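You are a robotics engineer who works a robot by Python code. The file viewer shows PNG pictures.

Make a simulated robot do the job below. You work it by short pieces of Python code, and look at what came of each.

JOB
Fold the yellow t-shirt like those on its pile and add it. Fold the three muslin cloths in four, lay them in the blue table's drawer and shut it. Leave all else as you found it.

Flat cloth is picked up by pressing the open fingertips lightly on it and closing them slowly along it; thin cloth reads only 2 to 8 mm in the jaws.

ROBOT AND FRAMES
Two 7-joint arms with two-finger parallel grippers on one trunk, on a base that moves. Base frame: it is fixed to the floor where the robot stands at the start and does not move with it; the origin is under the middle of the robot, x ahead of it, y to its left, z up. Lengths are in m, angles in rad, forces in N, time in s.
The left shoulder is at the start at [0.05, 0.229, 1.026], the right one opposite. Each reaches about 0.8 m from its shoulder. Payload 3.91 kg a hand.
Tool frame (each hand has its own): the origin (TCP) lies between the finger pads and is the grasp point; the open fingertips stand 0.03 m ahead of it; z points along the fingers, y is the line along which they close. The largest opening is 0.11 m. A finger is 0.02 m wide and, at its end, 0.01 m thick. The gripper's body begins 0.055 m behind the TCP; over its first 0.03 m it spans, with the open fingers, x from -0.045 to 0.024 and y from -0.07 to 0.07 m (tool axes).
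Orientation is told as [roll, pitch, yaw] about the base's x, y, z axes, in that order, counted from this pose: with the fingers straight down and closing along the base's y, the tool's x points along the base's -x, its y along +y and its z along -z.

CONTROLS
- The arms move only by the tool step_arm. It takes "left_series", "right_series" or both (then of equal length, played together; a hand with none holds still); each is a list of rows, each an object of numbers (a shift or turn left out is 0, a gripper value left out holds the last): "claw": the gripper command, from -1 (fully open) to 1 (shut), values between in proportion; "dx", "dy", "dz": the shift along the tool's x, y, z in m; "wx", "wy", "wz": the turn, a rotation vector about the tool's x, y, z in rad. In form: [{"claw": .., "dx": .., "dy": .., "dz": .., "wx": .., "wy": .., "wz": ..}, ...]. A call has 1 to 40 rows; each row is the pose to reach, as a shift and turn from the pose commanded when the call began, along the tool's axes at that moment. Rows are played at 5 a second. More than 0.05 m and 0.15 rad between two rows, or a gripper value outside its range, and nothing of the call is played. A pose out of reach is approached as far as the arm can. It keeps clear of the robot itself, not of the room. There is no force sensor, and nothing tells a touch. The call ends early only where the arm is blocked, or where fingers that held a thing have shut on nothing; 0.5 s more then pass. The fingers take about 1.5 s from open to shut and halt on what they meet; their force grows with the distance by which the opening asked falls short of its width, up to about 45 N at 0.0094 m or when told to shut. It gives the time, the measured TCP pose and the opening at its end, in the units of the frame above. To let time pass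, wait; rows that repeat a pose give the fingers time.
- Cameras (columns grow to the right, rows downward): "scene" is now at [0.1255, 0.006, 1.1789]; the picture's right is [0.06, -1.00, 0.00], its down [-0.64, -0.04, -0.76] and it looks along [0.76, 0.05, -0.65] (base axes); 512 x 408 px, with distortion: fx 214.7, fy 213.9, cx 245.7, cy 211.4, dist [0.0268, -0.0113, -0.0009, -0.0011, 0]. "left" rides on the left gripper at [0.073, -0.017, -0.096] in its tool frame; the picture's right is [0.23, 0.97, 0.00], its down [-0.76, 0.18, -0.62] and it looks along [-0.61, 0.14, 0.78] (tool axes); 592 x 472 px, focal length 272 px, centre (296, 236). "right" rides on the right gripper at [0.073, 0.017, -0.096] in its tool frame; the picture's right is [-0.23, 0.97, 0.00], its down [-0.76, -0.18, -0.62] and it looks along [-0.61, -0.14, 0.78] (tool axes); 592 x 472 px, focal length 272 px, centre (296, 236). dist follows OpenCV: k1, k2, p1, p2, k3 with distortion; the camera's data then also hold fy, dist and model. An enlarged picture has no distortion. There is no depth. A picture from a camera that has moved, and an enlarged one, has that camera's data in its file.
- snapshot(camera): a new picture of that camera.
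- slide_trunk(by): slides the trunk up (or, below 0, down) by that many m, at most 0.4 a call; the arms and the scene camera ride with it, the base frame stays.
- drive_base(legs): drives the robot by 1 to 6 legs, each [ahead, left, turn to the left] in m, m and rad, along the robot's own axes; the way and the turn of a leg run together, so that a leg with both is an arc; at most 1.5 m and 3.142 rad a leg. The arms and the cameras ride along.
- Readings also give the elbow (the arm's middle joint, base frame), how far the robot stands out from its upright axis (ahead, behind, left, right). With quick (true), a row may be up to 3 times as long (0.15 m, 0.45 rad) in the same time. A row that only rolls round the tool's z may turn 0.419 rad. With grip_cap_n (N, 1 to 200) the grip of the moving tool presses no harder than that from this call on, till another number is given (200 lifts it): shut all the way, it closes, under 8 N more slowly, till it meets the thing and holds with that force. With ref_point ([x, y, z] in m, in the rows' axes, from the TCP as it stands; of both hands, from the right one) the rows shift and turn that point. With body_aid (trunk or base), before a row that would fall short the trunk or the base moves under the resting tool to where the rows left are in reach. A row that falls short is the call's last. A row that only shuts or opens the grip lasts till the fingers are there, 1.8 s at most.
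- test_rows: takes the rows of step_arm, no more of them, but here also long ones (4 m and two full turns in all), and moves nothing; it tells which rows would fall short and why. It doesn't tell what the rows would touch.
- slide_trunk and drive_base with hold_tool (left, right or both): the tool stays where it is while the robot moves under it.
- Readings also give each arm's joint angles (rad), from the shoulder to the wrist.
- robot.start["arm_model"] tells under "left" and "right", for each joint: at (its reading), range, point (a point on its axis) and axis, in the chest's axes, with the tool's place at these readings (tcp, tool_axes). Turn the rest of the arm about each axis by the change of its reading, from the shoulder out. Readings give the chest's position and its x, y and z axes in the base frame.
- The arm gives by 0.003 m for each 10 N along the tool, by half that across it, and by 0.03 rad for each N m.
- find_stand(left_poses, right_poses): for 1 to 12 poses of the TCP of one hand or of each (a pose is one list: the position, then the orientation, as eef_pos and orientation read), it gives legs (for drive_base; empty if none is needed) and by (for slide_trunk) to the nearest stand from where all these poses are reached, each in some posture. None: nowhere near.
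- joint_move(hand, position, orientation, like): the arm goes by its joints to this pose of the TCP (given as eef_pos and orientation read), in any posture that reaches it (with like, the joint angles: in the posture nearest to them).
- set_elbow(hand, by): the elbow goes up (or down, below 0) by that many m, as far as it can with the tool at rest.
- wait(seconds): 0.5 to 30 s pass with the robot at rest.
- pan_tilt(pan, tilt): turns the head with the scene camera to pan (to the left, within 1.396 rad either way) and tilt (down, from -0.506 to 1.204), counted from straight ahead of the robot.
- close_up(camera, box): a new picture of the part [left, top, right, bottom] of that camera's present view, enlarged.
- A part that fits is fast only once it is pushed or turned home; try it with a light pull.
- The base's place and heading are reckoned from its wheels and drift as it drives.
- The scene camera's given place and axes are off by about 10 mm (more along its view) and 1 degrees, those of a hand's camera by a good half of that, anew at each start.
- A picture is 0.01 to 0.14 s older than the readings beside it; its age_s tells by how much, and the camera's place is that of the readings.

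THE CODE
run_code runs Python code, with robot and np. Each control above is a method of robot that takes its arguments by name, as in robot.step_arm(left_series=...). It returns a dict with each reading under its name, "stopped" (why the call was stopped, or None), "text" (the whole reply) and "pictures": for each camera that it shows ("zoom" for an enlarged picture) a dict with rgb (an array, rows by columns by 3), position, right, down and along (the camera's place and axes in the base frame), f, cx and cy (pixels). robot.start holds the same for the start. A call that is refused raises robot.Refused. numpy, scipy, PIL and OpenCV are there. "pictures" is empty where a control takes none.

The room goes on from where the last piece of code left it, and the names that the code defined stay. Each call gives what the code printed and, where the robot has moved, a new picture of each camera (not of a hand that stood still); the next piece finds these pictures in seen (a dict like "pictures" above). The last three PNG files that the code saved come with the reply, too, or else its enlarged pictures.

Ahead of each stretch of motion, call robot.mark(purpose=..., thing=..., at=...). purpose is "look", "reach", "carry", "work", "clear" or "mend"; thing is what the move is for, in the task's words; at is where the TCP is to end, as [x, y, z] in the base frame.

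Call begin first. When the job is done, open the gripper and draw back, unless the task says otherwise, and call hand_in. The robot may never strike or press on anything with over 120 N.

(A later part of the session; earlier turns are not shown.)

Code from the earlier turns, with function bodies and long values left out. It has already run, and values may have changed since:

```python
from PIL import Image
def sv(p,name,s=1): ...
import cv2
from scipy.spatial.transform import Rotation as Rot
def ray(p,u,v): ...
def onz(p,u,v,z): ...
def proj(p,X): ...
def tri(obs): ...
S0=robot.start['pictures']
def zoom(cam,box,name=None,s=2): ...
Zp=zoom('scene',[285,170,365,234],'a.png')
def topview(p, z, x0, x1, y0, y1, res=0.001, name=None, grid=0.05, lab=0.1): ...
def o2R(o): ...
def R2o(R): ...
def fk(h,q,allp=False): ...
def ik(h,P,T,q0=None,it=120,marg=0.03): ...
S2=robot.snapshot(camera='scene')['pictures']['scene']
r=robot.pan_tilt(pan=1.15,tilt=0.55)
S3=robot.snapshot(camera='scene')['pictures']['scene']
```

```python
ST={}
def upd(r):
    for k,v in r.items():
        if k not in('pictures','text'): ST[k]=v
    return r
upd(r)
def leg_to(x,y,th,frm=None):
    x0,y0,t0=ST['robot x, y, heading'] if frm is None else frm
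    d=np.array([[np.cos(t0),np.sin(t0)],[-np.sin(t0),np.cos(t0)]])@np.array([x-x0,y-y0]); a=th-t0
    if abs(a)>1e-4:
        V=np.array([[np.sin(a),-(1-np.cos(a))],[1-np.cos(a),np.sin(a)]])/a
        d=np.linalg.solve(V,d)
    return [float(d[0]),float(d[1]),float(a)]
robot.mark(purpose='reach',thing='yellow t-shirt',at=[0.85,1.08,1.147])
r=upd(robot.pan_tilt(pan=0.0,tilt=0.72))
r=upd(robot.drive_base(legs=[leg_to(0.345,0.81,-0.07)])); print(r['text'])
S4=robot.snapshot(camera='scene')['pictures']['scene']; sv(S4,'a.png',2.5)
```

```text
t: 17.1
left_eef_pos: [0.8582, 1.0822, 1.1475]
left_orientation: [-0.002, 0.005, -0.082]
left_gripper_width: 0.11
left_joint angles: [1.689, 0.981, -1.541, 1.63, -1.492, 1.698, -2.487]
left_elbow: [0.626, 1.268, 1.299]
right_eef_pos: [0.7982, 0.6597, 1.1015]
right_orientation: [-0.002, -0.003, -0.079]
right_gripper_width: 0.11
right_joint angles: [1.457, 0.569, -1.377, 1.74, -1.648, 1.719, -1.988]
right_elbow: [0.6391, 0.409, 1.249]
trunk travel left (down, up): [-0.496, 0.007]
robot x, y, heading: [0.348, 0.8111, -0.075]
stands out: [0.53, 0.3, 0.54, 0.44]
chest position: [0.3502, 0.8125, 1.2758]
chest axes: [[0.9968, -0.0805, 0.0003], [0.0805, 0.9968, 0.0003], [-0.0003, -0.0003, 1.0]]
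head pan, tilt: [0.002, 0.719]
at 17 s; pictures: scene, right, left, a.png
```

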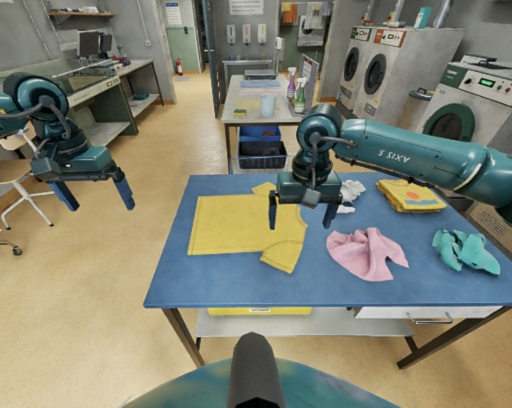

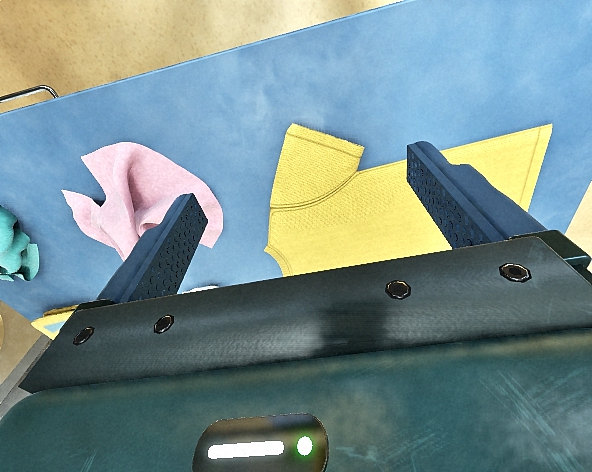

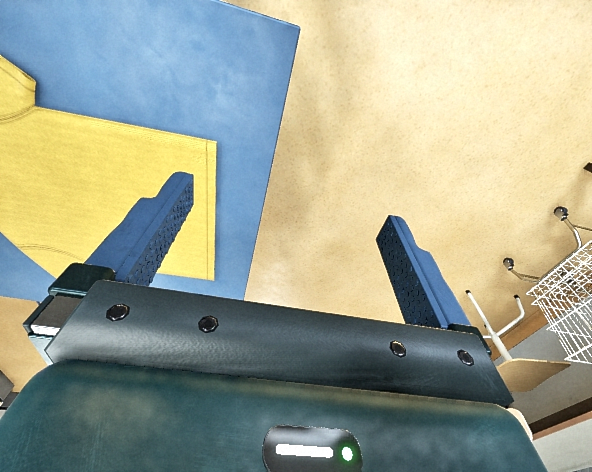

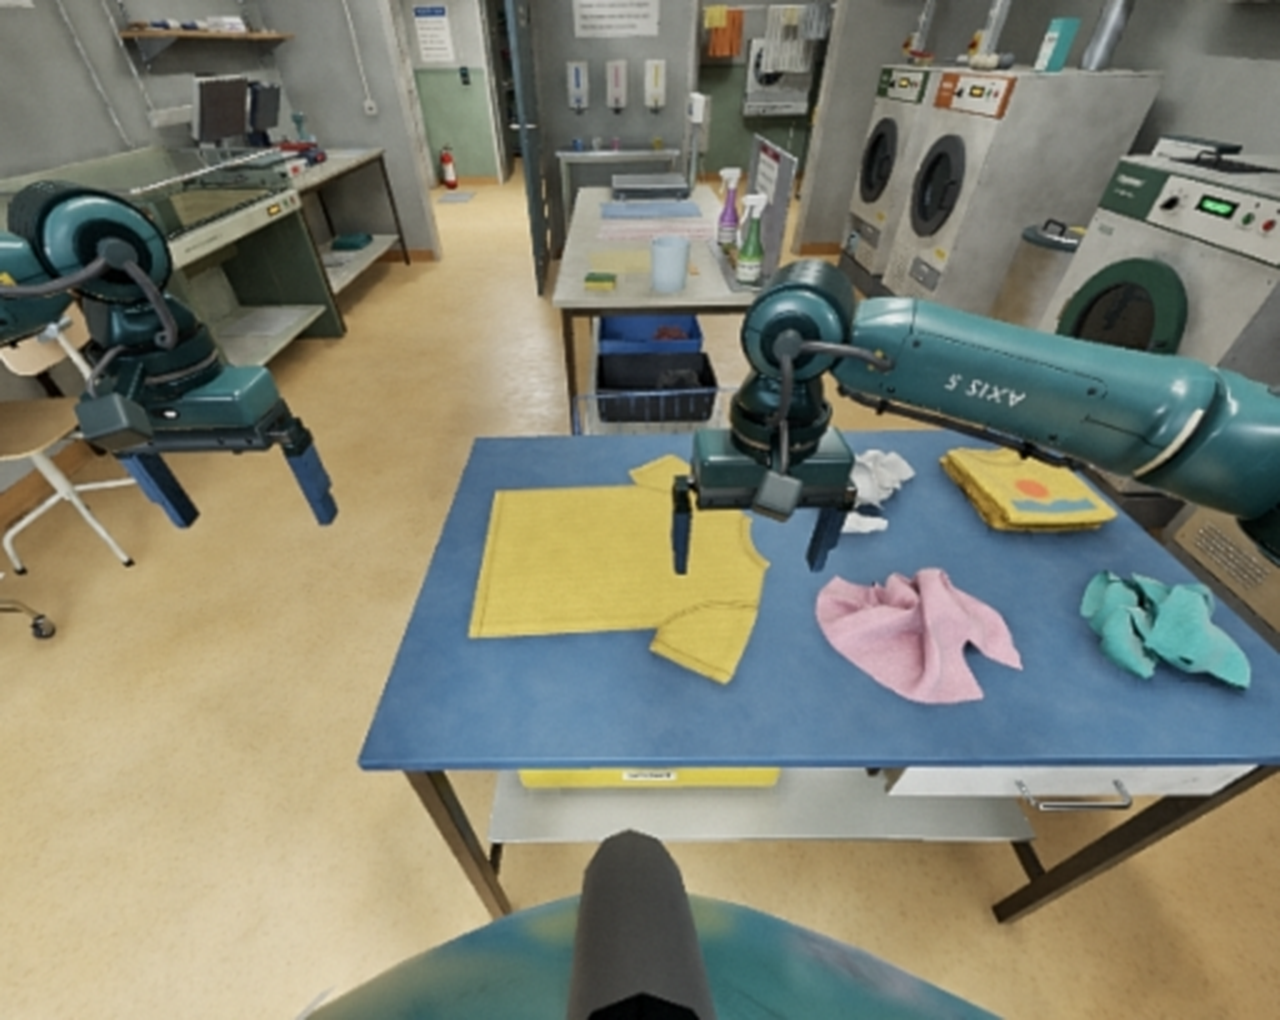

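```python
P4=dict(seen); P4['scene']=S4; ST4=dict(ST)
def crops(items,name,half=100,cols=5,bw=86):
    out=[];tiles=[]
    for cam,u,v in items:
        W,H=(512,408) if cam=='scene' else (592,472)
        w=bw if cam=='scene' else int(bw*592/512); h=int(w*H/W)
        l=int(np.clip(u-w/2,0,W-w)); t=int(np.clip(v-h/2,0,H-h))
        p=zoom(cam,[l,t,l+w,t+h]); base=robot.snapshot(camera=cam)['pictures'][cam]
        o,d=ray(base,u,v); c=proj(p,o+d)[0]
        x0=int(round(c[0]))-half//2; y0=int(round(c[1]))-half//2
        pad=cv2.copyMakeBorder(np.asarray(p['rgb']).astype(np.uint8),200,200,200,200,0)
        tile=cv2.resize(pad[y0+200:y0+200+half,x0+200:x0+200+half],(250,250),interpolation=cv2.INTER_CUBIC)
        cv2.putText(tile,str(len(out)),(4,16),0,0.6,(255,0,0),2); tile[-1]=0; tile[:,-1]=0
        out.append((cam,p,base,x0,y0,250/half)); tiles.append(tile)
    while len(tiles)%cols: tiles.append(np.zeros((250,250,3),np.uint8))
    sv(np.vstack([np.hstack(tiles[i:i+cols]) for i in range(0,len(tiles),cols)]),name)
    return out
def pick(cr,X,Y,cols=5):
    i=int(Y//250)*cols+int(X//250); cam,p,base,x0,y0,s=cr[i]
    u=x0+(X%250+0.5)/s-0.5; v=y0+(Y%250+0.5)/s-0.5
    o,d=ray(p,u,v); return cam,base,d
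items=[('scene',188,255),('scene',290.5,273.5),('scene',260,259.5),('scene',263,251.5),('scene',307.5,226),
('scene',198.5,196.5),('scene',144,305),('scene',190,175),('scene',268,182),('scene',252,189),
('right',552,124),('right',291,124),('right',364,147),('right',358,171),('right',265,250),
('left',216,141),('left',214,280),('left',35,80),('left',35,106),('left',300,27),
('scene',75,209),('scene',131,208),('scene',272,228),('scene',326,227)]
CR=crops(items,'a.png')
print({k:v for k,v in CR[0][1].items() if k!='rgb'})
```

```text
{'position': array([0.4745, 0.8025, 1.4267]), 'right': array([-0.0796, -0.9968, -0.0003]), 'down': array([-0.6566,  0.0526, -0.7524]), 'along': array([ 0.7501, -0.0597, -0.6587]), 'f': 1287.0, 'cx': 599.6, 'cy': -56.9, 'age_s': 0.1}
at 17 s; pictures: a.png
```

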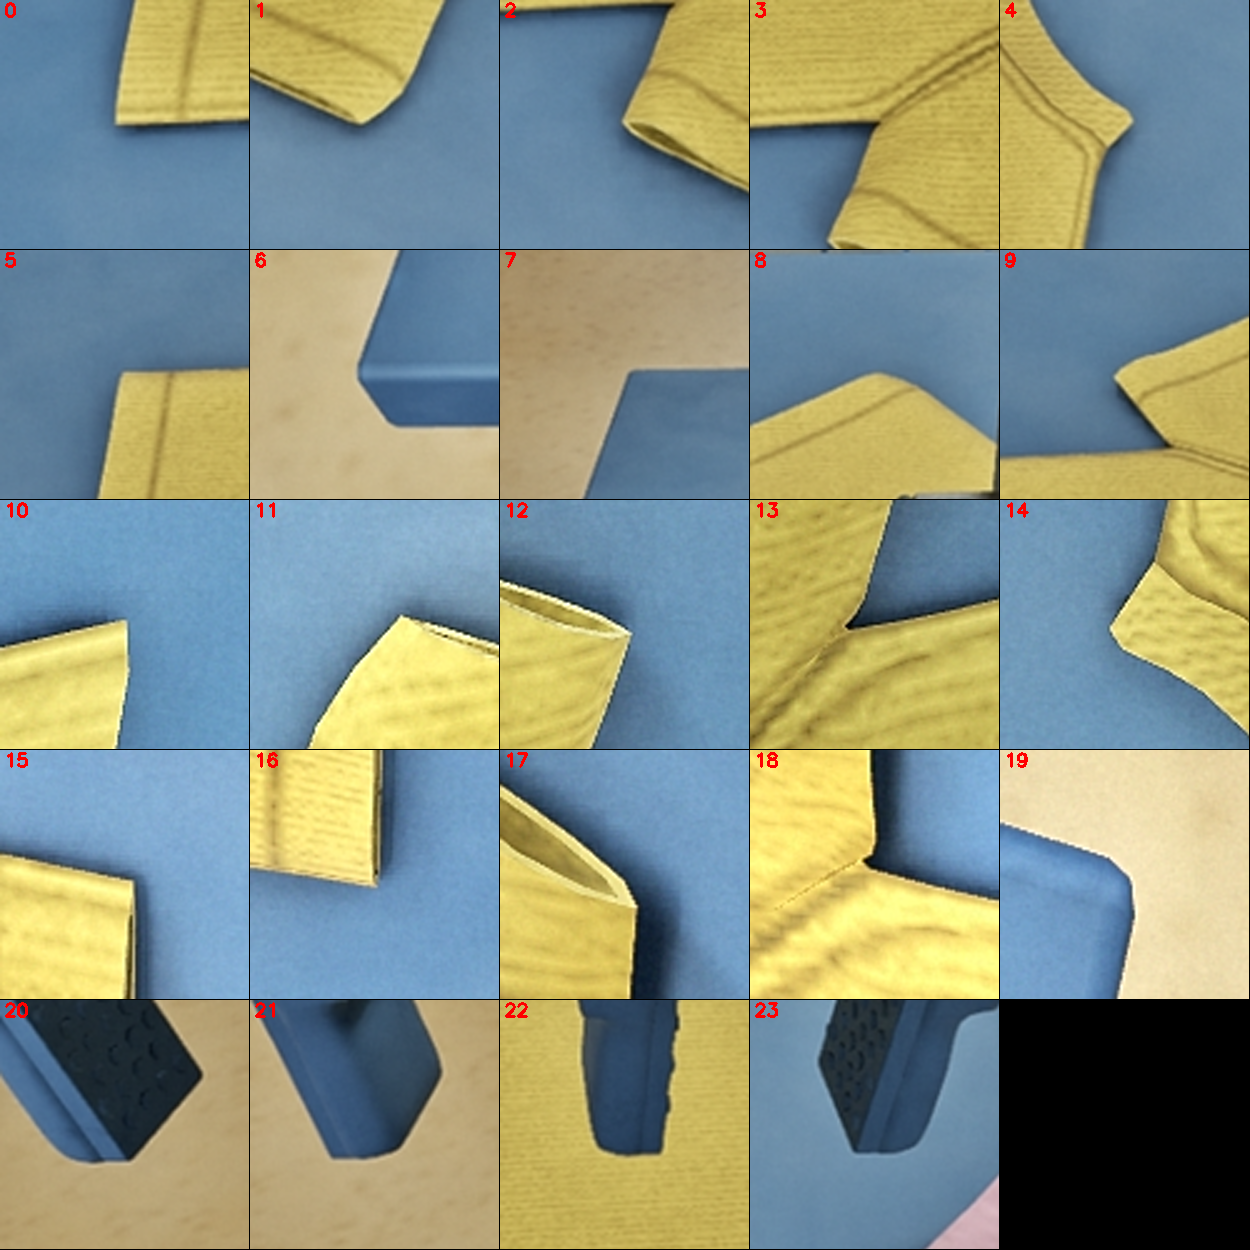

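```python
CR2=crops([('left',192,182),('left',384,225),('right',198,203),('right',410,152)],'a.png',half=240,cols=4)
for h in('left','right'):
    R=o2R(ST4[h+'_orientation']);P=np.array(ST4[h+'_eef_pos'])
    for sy in(-1,1):
        for sx in (1,-1):
            X=P+R@np.array([0.01*sx,0.055*sy,0.03]); print(h,sy,sx,proj(P4[h],X)[0],proj(S4,X)[0])
Image.open('a.png').resize((1500,375),Image.LANCZOS).save('a.png')
```

```text
left -1 1 [187.6933 159.6528] [127.7864 212.2926]
left -1 -1 [188.2301 194.9416] [131.5463 206.4084]
left 1 1 [396.9809 203.8828] [ 75.9034 212.2452]
left 1 -1 [381.545  232.3611] [ 81.3306 206.3364]
right -1 1 [191.096 202.643] [323.0393 235.4445]
right -1 -1 [206.8724 231.2989] [320.6616 228.9574]
right 1 1 [401.038  158.4585] [273.4422 235.51  ]
right 1 -1 [400.7184 193.9992] [272.5897 229.037 ]
at 17 s; pictures: a.png
```

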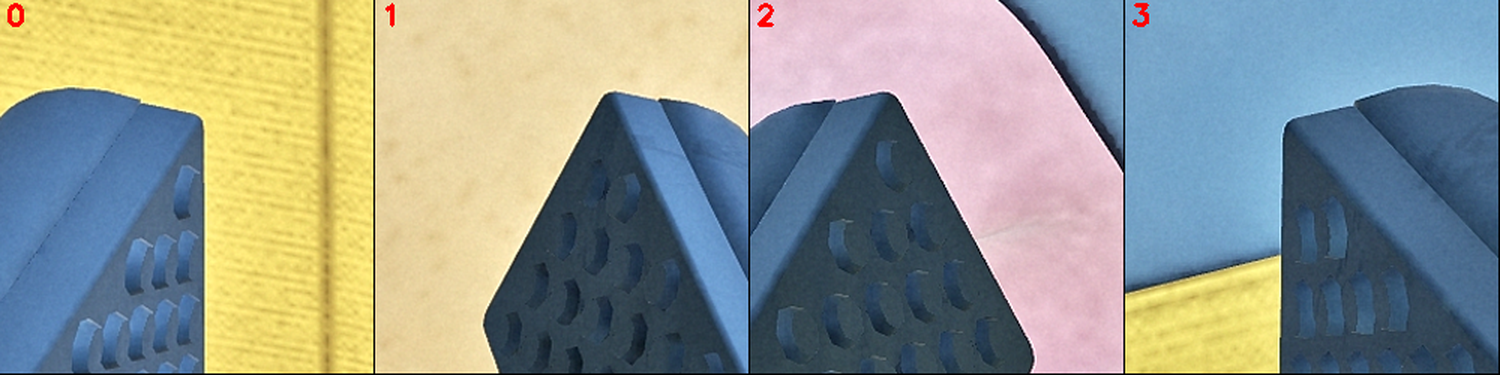

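```python
from scipy.optimize import least_squares
def CRm(p): 
    M=np.stack([p['right'],p['down'],p['along']],1); U,_,Vt=np.linalg.svd(M); return U@Vt
OBS=[]  # (cam, o, R, d_cam, name, stand, sigma_rad)
def addobs(name,cam,base,d,key,sig=0.0012):
    R=CRm(base); OBS.append(dict(cam=cam,o=np.array(base['position']),R=R,d=R.T@d,name=name,key=key,sig=sig))
for n,X,Y in [('hemN',116,125),('slN',362,124),('slN2',623,122),('pitN',880,122),('colN',1133,121),('hemF',121,373),('FL',357,372),('BL',630,370),
 ('hemN',127,621),('slN',402,616),('slN2',630,634),('pitN',846,627),('colN',1110,630),('hemN',134,881),('hemF',377,886),('slN2',636,906),('pitN',864,860)]:
    addobs(n,*pick(CR,X,Y),4)
addobs('FL',*pick(CR,1140,885),4,0.004)
FO=[] # fingertip obs
def addf(h,sx,sy,cam,base,d,key,st):
    R=CRm(base); T=o2R(st[h+'_orientation'])
    FO.append(dict(h=h,cam=cam,o=np.array(base['position']),R=R,d=R.T@d,key=key,P=np.array(st[h+'_eef_pos']),T=T,sx=sx,sy=sy,w=st[h+'_gripper_width']))
for h,sx,sy,X,Y in [('left',1,1,130,1161),('left',-1,1,203,1075),('left',1,-1,332,1159),('right',1,1,661,1153),('right',1,-1,855,1153),('right',-1,-1,818,1062)]:
    addf(h,sx,sy,*pick(CR,X,Y),4,ST4)
for h,sx,sy,X,Y in [('left',1,-1,204,113),('left',1,1,607,90),('left',-1,1,482,323),('right',1,-1,893,90),('right',-1,-1,1037,360),('right',1,1,1283,121)]:
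    addf(h,sx,sy,*pick(CR2,X/1.5,Y/1.5,4),4,ST4)
ZH={'hemN':.003,'slN':.003,'slN2':.006,'pitN':.004,'colN':.004,'hemF':.003,'FL':0,'BL':0}
ZOBS=[]
CAMS=['scene','left','right']
def BA(verbose=True):
    names=sorted({o['name'] for o in OBS}); keys=sorted({o['key'] for o in OBS+FO})
    X0=[]
    for n in names:
        o=[o for o in OBS if o['name']==n][0]; d=o['R']@o['d']; X0.append(o['o']+d*(0.82-o['o'][2])/d[2])
    x0=np.r_[np.zeros(18),0.82,np.zeros(2),np.zeros(6*len(keys)),np.ravel(X0)]
    def un(x): return x[:18].reshape(3,6),x[18],x[19:21],x[21:21+6*len(keys)].reshape(-1,2,3),x[21+6*len(keys):].reshape(-1,3)
    def res(x):
        C,zt,fg,E,X=un(x); out=[]
        Rw=[Rot.from_rotvec(c[3:]).as_matrix() for c in C]
        def rr(o,Xw,sig):
            i=CAMS.index(o['cam']); oc=o['o']+o['R']@C[i,:3]
            if i: oc=oc+E[keys.index(o['key']),i-1]
            v=(o['R']@Rw[i]).T@(Xw-oc)
            return (v[:2]/v[2]-o['d'][:2]/o['d'][2])/sig*o['d'][2]
        for o in OBS: out+=list(rr(o,X[names.index(o['name'])],o['sig']+ (0.001 if o['cam']!='scene' else 0)))
        for o in FO:
            Xw=o['P']+E[keys.index(o['key']),CAMS.index(o['h'])-1]+o['T']@np.array([(0.01+fg[0])*o['sx'],(o['w']/2+fg[1])*o['sy'],0.03])
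            out+=list(rr(o,Xw,0.002 if o['cam']=='scene' else 0.004))
        for n,dz in ZH.items():
            if n in names: out.append((X[names.index(n),2]-zt-dz)/0.0015)
        for z,s in ZOBS: out.append((zt-z)/s)
        out+=list(C[0]/np.array([.007,.007,.012,.012,.012,.012]))+list(C[1]/np.array([.005,.005,.007,.008,.008,.008]))+list(C[2]/np.array([.005,.005,.007,.008,.008,.008]))
        out+=list(E.ravel()/0.0022)+list(fg/0.001)
        return np.array(out)
    s=least_squares(res,x0,x_scale=0.01); C,zt,fg,E,X=un(s.x)
    cov=np.linalg.inv(s.jac.T@s.jac)
    if verbose:
        print('cost',2*s.cost,len(s.fun)-len(x0)); print(C); print('zt',zt,np.sqrt(cov[18,18]),fg); print(E)
        for n,x in zip(names,X): print(n,x)
        print(np.round(s.fun[:2*len(OBS)+2*len(FO)],1))
    return dict(zip(CAMS,C)),zt,dict(zip(names,X)),E
CAL,ZT,PTS,E_=BA()
def fix(p,cam):
    R=CRm(p); c=CAL[cam]; q=dict(p); R2=R@Rot.from_rotvec(c[3:]).as_matrix()
    q['position']=np.array(p['position'])+R@c[:3]; q['right'],q['down'],q['along']=R2.T; return q
```

```text
cost 13.903694941380062 43
[[-0.0016  0.0053  0.0034 -0.0099  0.0008  0.0208]
 [ 0.0007 -0.0051 -0.0104 -0.0049  0.0011 -0.0066]
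 [-0.0012  0.0064  0.0022  0.0053 -0.0052  0.003 ]]
zt 0.8202192395998311 0.004053921539842242 [-0.0004  0.0003]
[[[-0.     -0.0003 -0.0006]
  [ 0.0002  0.0001  0.001 ]]]
BL [1.4631 1.0102 0.8202]
FL [0.7803 1.0761 0.8202]
colN [1.0303 0.5199 0.8242]
hemF [1.2665 0.9552 0.8234]
hemN [0.9395 0.9692 0.8232]
pitN [0.9266 0.7096 0.8241]
slN [0.8335 0.6413 0.8232]
slN2 [0.894  0.7265 0.8262]
[-0.1 -0.1 -0.1 -0.   0.  -0.1  0.2  0.1 -0.2 -0.2  0.2  0.2 -0.1  0.1
  0.   0.  -0.1  0.  -0.1 -0.  -0.  -0.1  0.2 -0.1 -0.2 -0.2 -0.  -0.1
  0.2  0.1  0.   0.  -0.1  0.2 -0.4  0.2  0.1 -0.2  0.4 -0.3 -0.4 -0.
  0.2  0.4 -0.1  0.1 -0.  -0.  -0.1 -0.5  0.2  0.1  0.   0.   0.   0.1
 -0.1 -0.1  0.1  0.4]
at 17 s; pictures: none, as the robot has not moved
```

```python
def zf(cam,box): return fix(zoom(cam,box),cam)
Z=zf('scene',[130,150,340,317])
topview(Z,0.823,0.7,1.5,0.4,1.15,0.0008,'a.png')
Zp2=zf('scene',[365,165,455,237]); sv(Zp2,'b.png',2)
for n,X,Y in [('slF',880,373),('slF2',1115,377),('pitF',1170,447)]:
    cam,base,d=pick(CR,X,Y); b=fix(base,'scene'); d2=CRm(b)@CRm(base).T@d
    PTS[n]=b['position']+d2*(0.824-b['position'][2])/d2[2]; print(n,PTS[n])
topview(fix(Zp,'scene'),0.865,1.0,1.4,-0.15,0.25,0.0005,'c.png',grid=0.02,lab=0.04)
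```

```text
slF [1.3459 0.6194 0.824 ]
slF2 [1.295  0.7094 0.824 ]
pitF [1.2566 0.6967 0.824 ]
at 17 s; pictures: a.png, b.png, c.png
```

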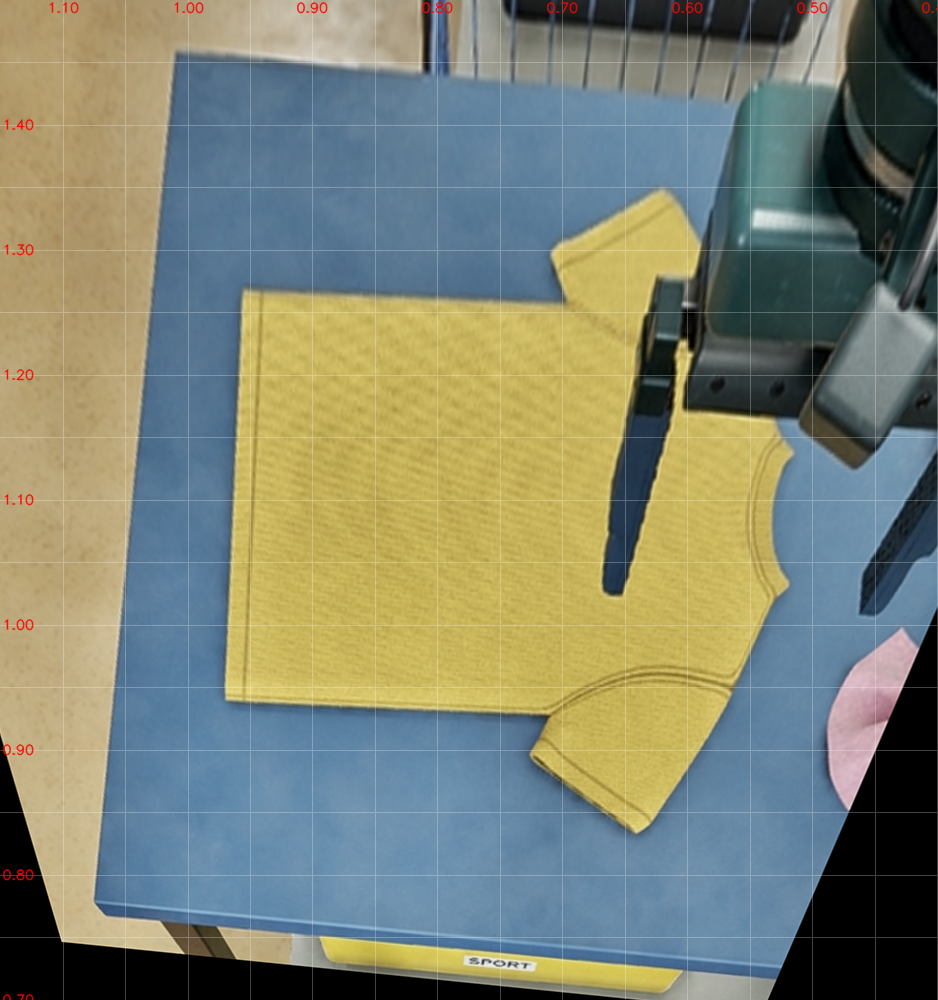

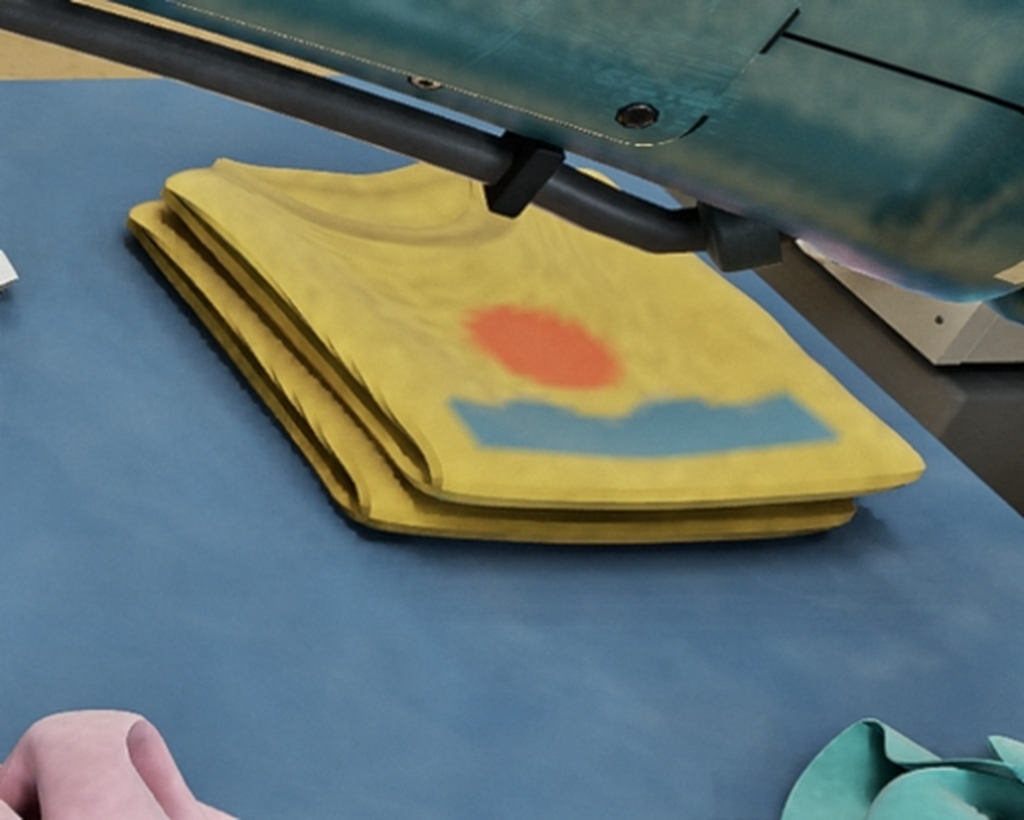

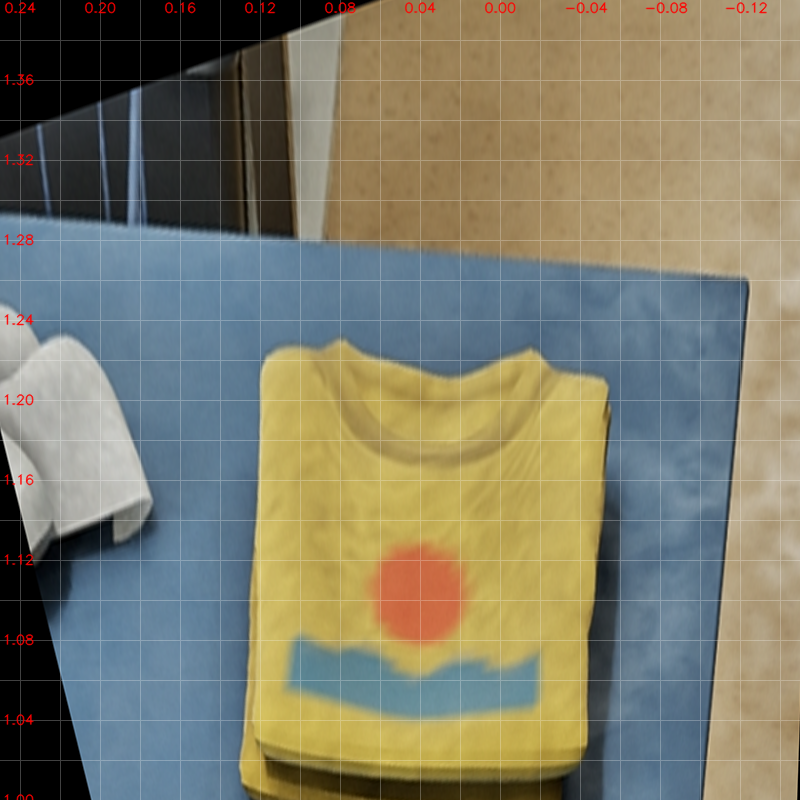

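```python
from scipy.interpolate import PchipInterpolator, CubicSpline
from scipy.spatial.transform import RotationSpline
HS=('left','right')
def meas(h): return np.array(ST[h+'_eef_pos'],float),o2R(ST[h+'_orientation'])
CMD={}; WID={'left':0.11,'right':0.11}
def sync(hs=HS):
    for h in hs: CMD[h]=meas(h)
sync()
def Rz(a): return Rot.from_euler('z',a).as_matrix()
def ori(yaw,tilt=0.,tdir=0.):
    # fingers down with yaw; then fingers lean by tilt so that they point toward heading tdir
    ax=np.array([np.sin(tdir),-np.cos(tdir),0.])
    return Rot.from_rotvec(ax*tilt).as_matrix()@o2R([0,0,yaw])
def tip(P,R): return np.array(P,float)-0.03*R[:,2]   # TCP for a fingertip point
def dense(h,wps,M=400,knots=None):
    P0,Rr=CMD[h]; Ps=[P0]+[np.array(w[0],float) for w in wps]; Rs=[Rr]+[w[1] for w in wps]
    Ws=[WID[h]]
    for w in wps: Ws.append(w[2] if len(w)>2 and w[2] is not None else Ws[-1])
    return np.array(Ps),Rs,np.array(Ws)
def plan(left=None,right=None,v=0.035,w=0.11,gw=0.014,ease=True,nmin=2):
    D={h:dense(h,x) for h,x in(('left',left),('right',right)) if x}
    n=len(next(iter(D.values()))[0]); assert all(len(d[0])==n for d in D.values())
    seg=np.zeros(n-1)
    for Ps,Rs,Ws in D.values():
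        for i in range(n-1):
            seg[i]=max(seg[i],np.linalg.norm(Ps[i+1]-Ps[i])/v,Rot.from_matrix(Rs[i].T@Rs[i+1]).magnitude()/w,abs(Ws[i+1]-Ws[i])/gw,0.05)
    t=np.r_[0,np.cumsum(seg)]; N=max(nmin,int(np.ceil(t[-1]+(1.5 if ease else 0))))
    while True:
        k=np.arange(1,N+1)
        sp=np.minimum(1,np.minimum((k-0.3)/2.0,(N-k+0.7)/2.0)) if ease else np.ones(N)
        s=np.cumsum(sp)/sp.sum()*t[-1]; s[-1]=t[-1]
        out={}; ok=True
        for h,(Ps,Rs,Ws) in D.items():
            P=PchipInterpolator(t,Ps)(s); W=np.interp(s,t,Ws); R=[]
            for x in s:
                i=min(np.searchsorted(t,x,side='right')-1,n-2); a=(x-t[i])/(t[i+1]-t[i])
                R.append(Rs[i]@Rot.from_rotvec(a*Rot.from_matrix(Rs[i].T@Rs[i+1]).as_rotvec()).as_matrix())
            out[h]=list(zip(P,R,W))
            pp,rp=CMD[h]
            for p_,r_,_ in out[h]:
                if np.linalg.norm(p_-pp)>0.048 or Rot.from_matrix(rp.T@r_).magnitude()>0.146: ok=False
                pp,rp=p_,r_
        if ok: return out
        N+=1
def rows(h,seq):
    P0,Rr=CMD[h]; out=[]
    for P,R,W in seq:
        d=Rr.T@(P-P0); w=Rot.from_matrix(Rr.T@R).as_rotvec()
        out.append(dict(dx=float(d[0]),dy=float(d[1]),dz=float(d[2]),wx=float(w[0]),wy=float(w[1]),wz=float(w[2]),claw=float(np.clip(1-2*W/0.11,-1,1))))
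    return out
def test(pl):
    n=len(next(iter(pl.values()))); idx=np.unique(np.linspace(0,n-1,min(n,40)).round().astype(int))
    r=robot.test_rows(**{h+'_series':rows(h,[s[i] for i in idx]) for h,s in pl.items()}); print(n,'rows:',r['text']); return r
def play(pl,resync=False,**kw):
    n=len(next(iter(pl.values()))); nc=int(np.ceil(n/40)); b=np.linspace(0,n,nc+1).round().astype(int)
    for i in range(nc):
        r=upd(robot.step_arm(**{h+'_series':rows(h,s[b[i]:b[i+1]]) for h,s in pl.items()},**kw))
        for h,s in pl.items(): CMD[h]=s[b[i+1]-1][:2]; WID[h]=s[b[i+1]-1][2]
        bad=r['stopped'] is not None
        if bad: print('STOPPED',r['stopped']); print(r['text']); sync(list(pl)); break
    for h in pl:
        P,R=meas(h); print(h,'pos',P,'err',P-CMD[h][0],'rot',Rot.from_matrix(R@CMD[h][1].T).as_rotvec(),'w',ST[h+'_gripper_width'],'q',ST[h+'_joint angles'],'elb',ST[h+'_elbow'])
    print('t',ST['t'],'chest',ST['chest position'])
    if resync: sync(list(pl))
    return r
def cat(*pls): return {h:sum([p[h] for p in pls],[]) for h in pls[0]}
Hc=np.array([1.103,0.962]); SU=np.array([-0.0428,-0.999]); SV=np.array([0.999,-0.0428]); SY=-0.0428
def sh(u,v,z): return np.r_[Hc+u*SU+v*SV,ZT+z]
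RL=ori(SY+np.pi/2); RR=ori(SY-np.pi/2)
gL=sh(0.025,-0.143,0); gR=sh(0.318,-0.222,0); print(gL,gR)
pl=plan(left=[(tip(gL+[0,0,0.035],RL),RL,0.034)],right=[(tip(gR+[0,0,0.035],RR),RR,0.034)])
r=test(pl); print({k:v for k,v in r.items() if k not in('text','pictures')})
```

```text
[0.9591 0.9431 0.8202] [0.8676 0.6538 0.8202]
17 rows: every row is in reach
{'stopped': None, 'every row is in reach': ''}
at 17 s; pictures: scene
```

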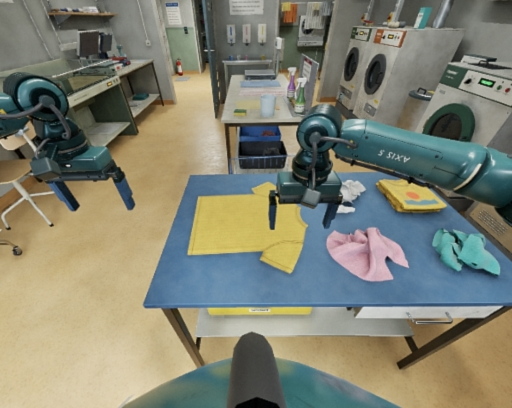

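```python
gL=sh(0.025,-0.140,0); gR=sh(0.325,-0.226,0)
robot.mark(purpose='reach',thing='yellow t-shirt: near hem corner and sleeve',at=list(map(float,tip(gL,RL))))
upd(robot.slide_trunk(by=-0.07)); sync()
pl=plan(left=[(tip(gL+[0,0,0.03],RL),RL,0.034)],right=[(tip(gR+[0,0,0.03],RR),RR,0.034)])
r=play(pl)
```

```text
left pos [0.9614 0.9435 0.8788] err [-0.0007  0.0005 -0.0014] rot [ 0.002  -0.0001  0.003 ] w 0.0328 q [1.335, 0.349, -1.6, 0.888, -1.679, 1.346, -0.974] elb [0.715, 1.101, 1.1378]
right pos [0.8634 0.6472 0.8789] err [ 0.0001  0.0002 -0.0013] rot [-0.003   0.0001  0.0046] w 0.0355 q [1.19, 0.433, -1.417, 1.325, -1.904, 1.48, -0.731] elb [0.6418, 0.4472, 1.1029]
t 22.5 chest [0.3505, 0.8128, 1.2082]
at 23 s; pictures: scene, right, left
```

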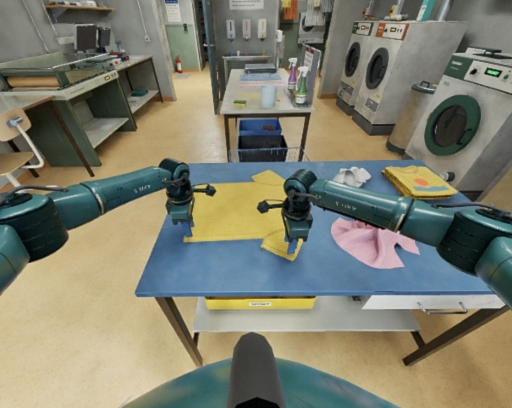

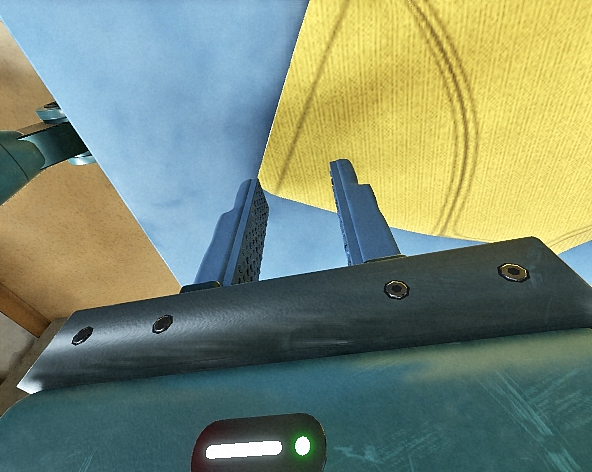

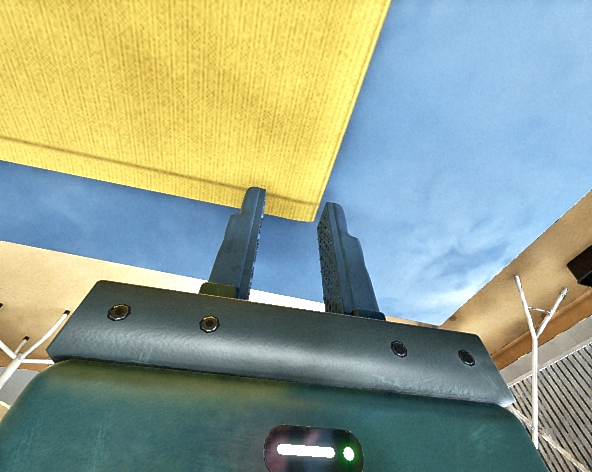

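```python
P5=dict(seen); ST5=dict(ST)
s=fix(P5['scene'],'scene'); it=[]
for n in('hemN','slN','slN2','slF','slF2','hemF','FL','BL'): it.append(('scene',*proj(s,PTS[n])[0]))
it+=[('left',314,222),('right',260,180)]
for h in HS:
    P,R=meas(h); it.append(('scene',*proj(s,P+0.03*R[:,2]-np.array([0.02,0,0]))[0]))
it+=[('left',265,190),('left',326,204),('right',258,180)]
CR3=crops(it,'a.png')
print(onz(fix(P5['left'],'left'),314,222,0.823),onz(fix(P5['right'],'right'),259,179,0.823))
sv(zoom('right',[0,60,160,190]),'b.png',1.5)
```

```text
[0.9423 0.9692 0.823 ] [0.8377 0.6462 0.823 ]
at 23 s; pictures: a.png, b.png
```

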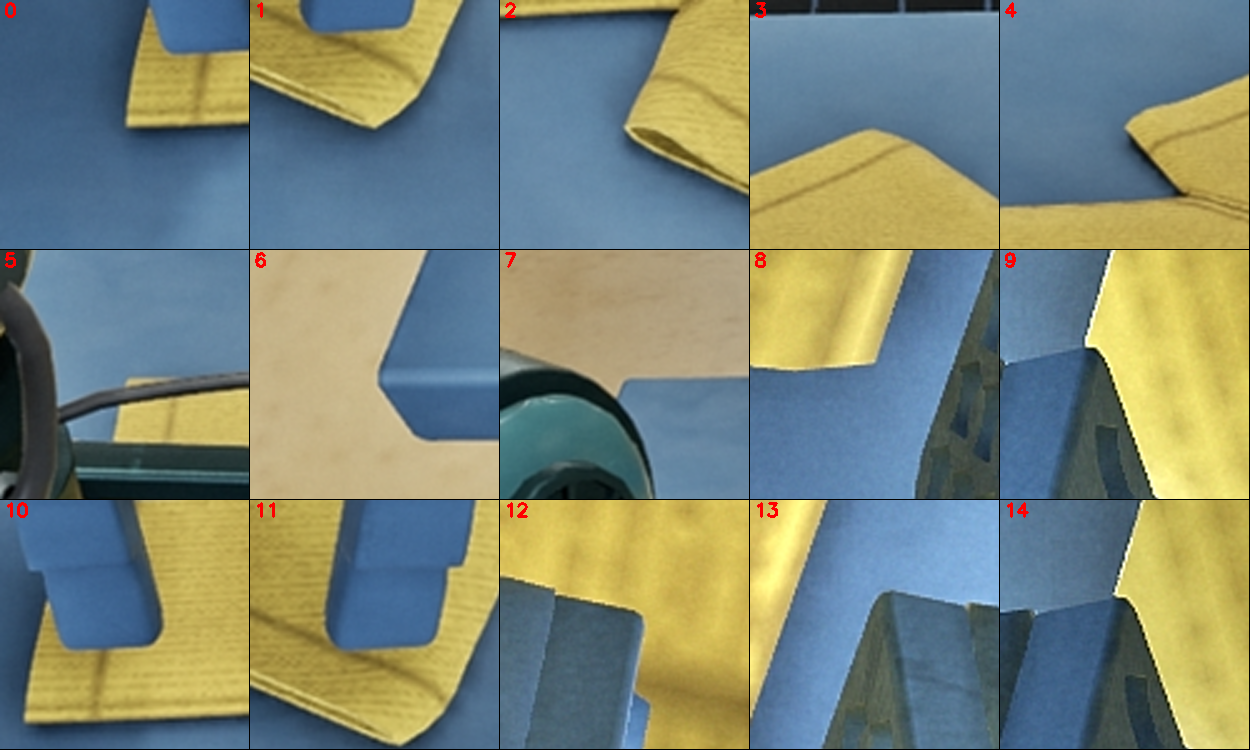

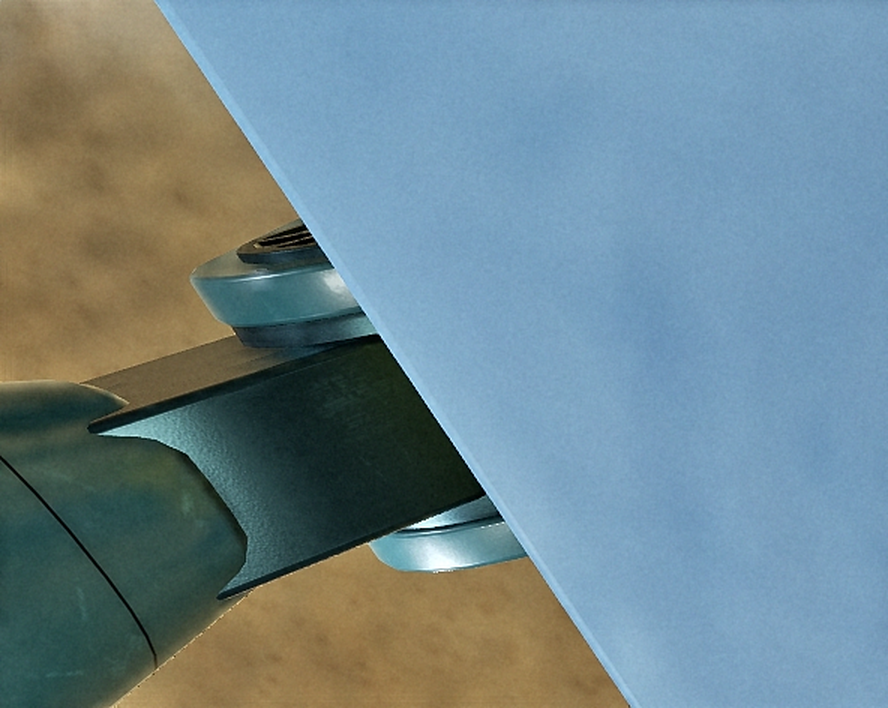

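```python
for n,X,Y in [('hemN',126,127),('slN',374,128),('slN2',624,128),('hemF',127,379),('FL',378,377),('BL',624,380),('hemN',876,363)]:
    addobs(n,*pick(CR3,X,Y),5)
for h,sx,sy,X,Y in [('left',1,-1,646,613),('left',1,1,880,590),('right',1,-1,1130,596)]:
    addf(h,sx,sy,*pick(CR3,X,Y),5,ST5)
CAL,ZT,PTS,E_=BA()
```

```text
cost 25.340091731661104 63
[[-0.0012  0.0057  0.0014 -0.0089  0.0013  0.0217]
 [ 0.0011 -0.006  -0.0112 -0.0077  0.0009 -0.0063]
 [-0.0007  0.0066  0.0016  0.0044 -0.0067  0.0037]]
zt 0.8181007269058465 0.0025809943294583843 [-0.0004  0.0006]
[[[ 0.0007  0.0005 -0.0006]
  [ 0.0001 -0.0009  0.0008]]

 [[-0.0004  0.0002  0.0003]
  [-0.     -0.      0.    ]]]
BL [1.4681 1.0106 0.818 ]
FL [0.7812 1.0771 0.8182]
colN [1.0322 0.5174 0.822 ]
hemF [1.2708 0.9554 0.8212]
hemN [0.9413 0.9697 0.8211]
pitN [0.928  0.7086 0.822 ]
slN [0.8342 0.6401 0.8211]
slN2 [0.8951 0.7258 0.8241]
[-0.2 -0.  -0.4 -0.  -0.2 -0.   0.1  0.1 -0.1 -0.3  0.2  0.2  0.1  0.
 -0.1  0.4 -0.1  0.1  0.   0.   0.  -0.1  0.1 -0.  -0.2 -0.2 -0.   0.1
  0.2 -0.   0.1  0.1 -0.1  0.2 -0.5  0.3  0.1  0.   0.4  0.   0.3 -0.1
 -0.  -0.2 -0.2  0.1  0.1 -0.4  0.   0.   0.2 -0.2  0.3 -0.2 -0.2 -0.1
  0.   0.4 -0.2  0.  -0.1  0.  -0.7  0.5 -0.3  1.  -0.3  0.6 -0.5 -0.
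 -0.6 -0.5 -0.2 -0.   0.6 -1.3  0.7 -1.1  1.1  0.8]
at 23 s; pictures: none, as the robot has not moved
```

```python
Hc=np.array([1.106,0.9625])
gL=sh(0.025,-0.141,0); gR=sh(0.326,-0.228,0)
pl=plan(left=[(tip(gL+[0,0,0.008],RL),RL),(tip(gL,RL),RL)],right=[(tip(gR+[0,0,0.008],RR),RR),(tip(gR,RR),RR)],v=0.008)
r=play(pl)
```

```text
left pos [0.9639 0.944  0.8505] err [-0.0002  0.0004  0.0024] rot [ 0.0017 -0.0071  0.003 ] w 0.0328 q [1.288, 0.305, -1.606, 0.796, -1.688, 1.293, -1.019] elb [0.7131, 1.088, 1.123]
right pos [0.8645 0.6466 0.8499] err [0.0002 0.     0.0018] rot [-0.0041 -0.0028 -0.0024] w 0.0335 q [1.15, 0.41, -1.436, 1.264, -1.93, 1.421, -0.75] elb [0.6401, 0.4539, 1.091]
t 24.3 chest [0.3494, 0.8129, 1.208]
at 24 s; pictures: scene, right, left
```

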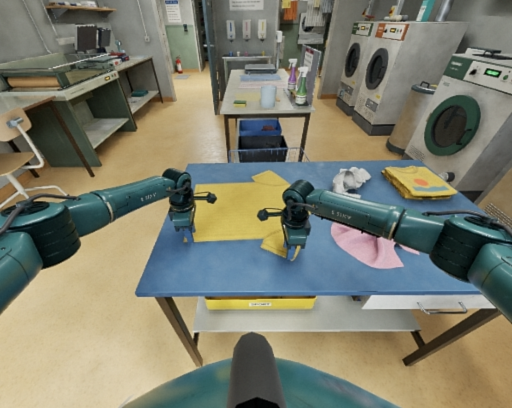

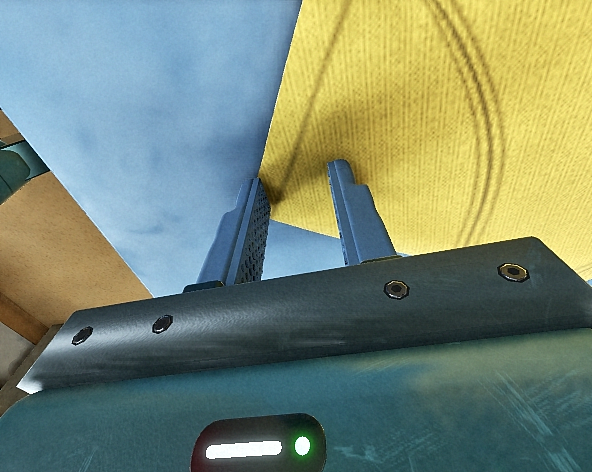

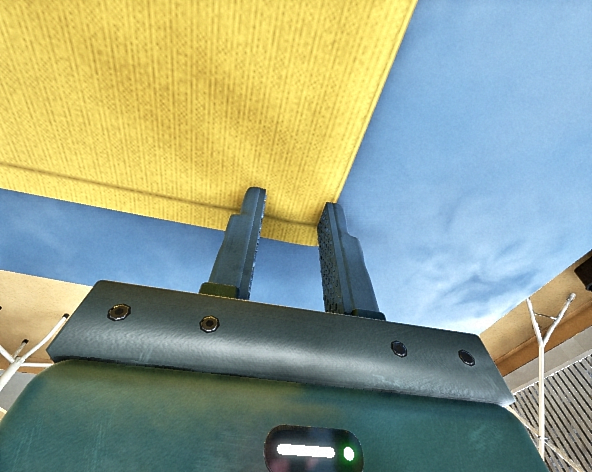

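```python
def shut(hs=HS,dz=0.0,step=0.0045,shift=None,**kw):
    n=int(np.ceil(max(WID[h] for h in hs)/step)); pl={}
    for h in hs:
        P,R=CMD[h]; s=np.zeros(3) if shift is None else np.array(shift[h])
        pl[h]=[(P+np.array([0,0,dz])*min(1,(k+1)/2)+s*(k+1)/n,R,WID[h]*(1-(k+1)/n)) for k in range(n)]
    return play(pl,**kw)
robot.mark(purpose='work',thing='yellow t-shirt: pinch the near side',at=list(map(float,CMD['left'][0])))
r=shut(dz=0.001)
sv(zoom('left',[200,130,380,274]),'a.png',1.3); sv(zoom('right',[210,110,390,254]),'b.png',1.3)
```

```text
left pos [0.9639 0.9433 0.8507] err [-0.0002 -0.0003  0.0016] rot [-0.002   0.0001 -0.004 ] w 0.0045 q [1.288, 0.302, -1.604, 0.789, -1.681, 1.297, -1.031] elb [0.713, 1.0871, 1.1231]
right pos [0.865  0.6467 0.85  ] err [0.0007 0.0001 0.0009] rot [ 0.0019 -0.0021 -0.0044] w 0.0035 q [1.15, 0.41, -1.433, 1.262, -1.927, 1.419, -0.754] elb [0.6401, 0.4539, 1.091]
t 37.4 chest [0.3499, 0.8129, 1.2079]
at 37 s; pictures: scene, right, left, a.png, b.png
```

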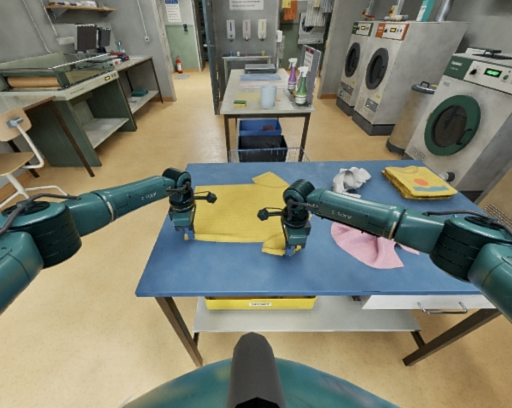

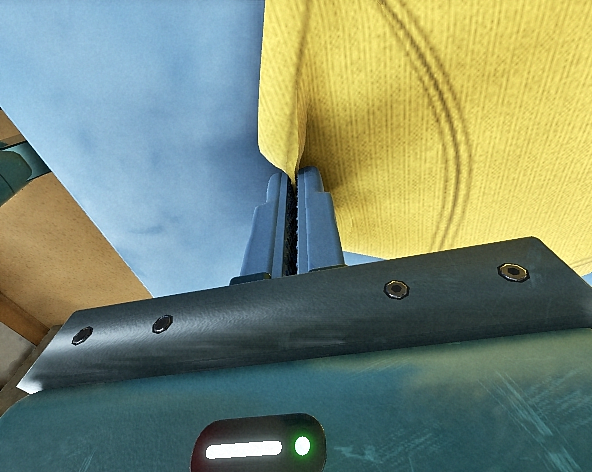

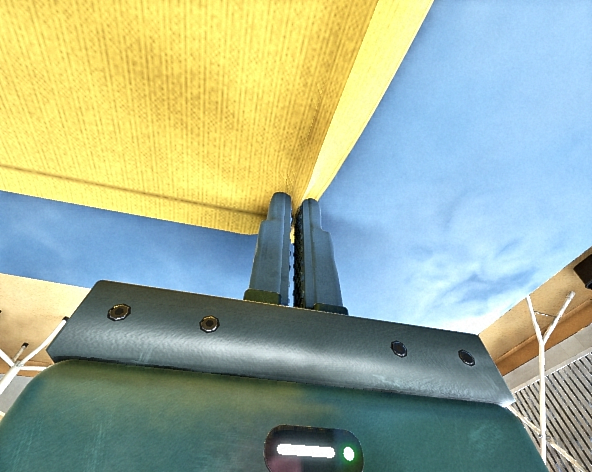

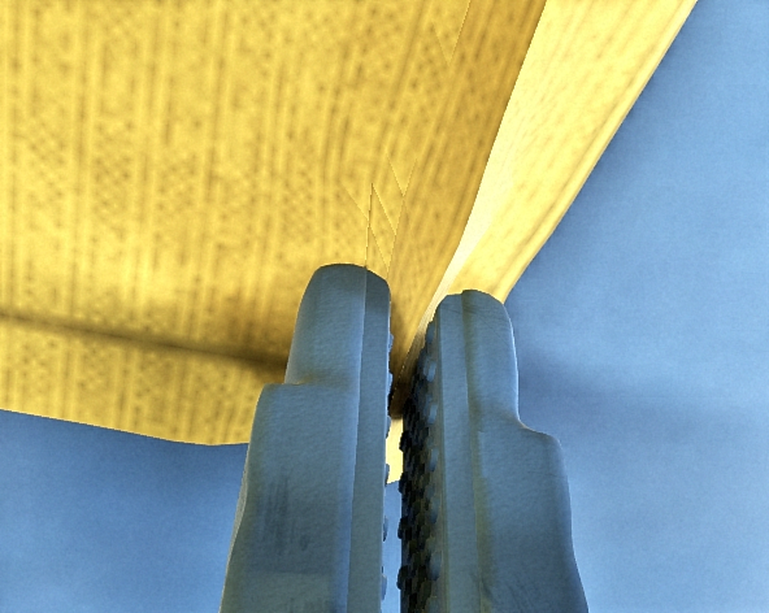

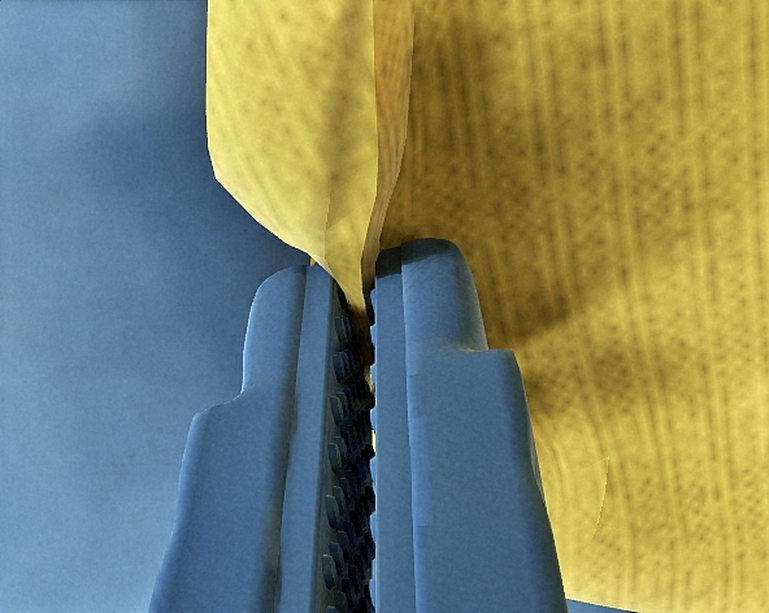

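```python
SV3=np.r_[SV,0]; SU3=np.r_[SU,0]; UP=np.array([0,0,1.])
pL=CMD['left'][0].copy(); pR=CMD['right'][0].copy()
pl=plan(left=[(pL-0.015*SV3+0.012*UP,RL),(pL-0.19*SV3+0.014*UP,RL)],right=[(pR-0.015*SV3+0.012*UP,RR),(pR-0.19*SV3+0.014*UP,RR)],v=0.018)
test(pl)
robot.mark(purpose='work',thing='yellow t-shirt: draw it nearer for folding',at=list(map(float,pl['left'][-1][0])))
r=play(pl)
Z=zf('scene',[130,150,360,333]); topview(Z,0.823,0.55,1.3,0.4,1.15,0.0008,'a.png');
```

```text
13 rows: every row is in reach
left pos [0.7739 0.9522 0.8618] err [-0.0004  0.0005 -0.0013] rot [ 0.0001  0.002  -0.003 ] w 0.0045 q [1.299, 0.761, -1.731, 1.862, -1.869, 1.3, -0.379] elb [0.6621, 1.218, 1.1382]
right pos [0.6745 0.6543 0.8624] err [ 0.     -0.0004 -0.0007] rot [-0.0019  0.0021  0.0026] w 0.0035 q [1.023, 0.731, -1.504, 2.1, -2.073, 1.517, -0.241] elb [0.5751, 0.3719, 1.079]
t 40.3 chest [0.3504, 0.8129, 1.2049]
at 41 s; pictures: scene, right, left, a.png
```

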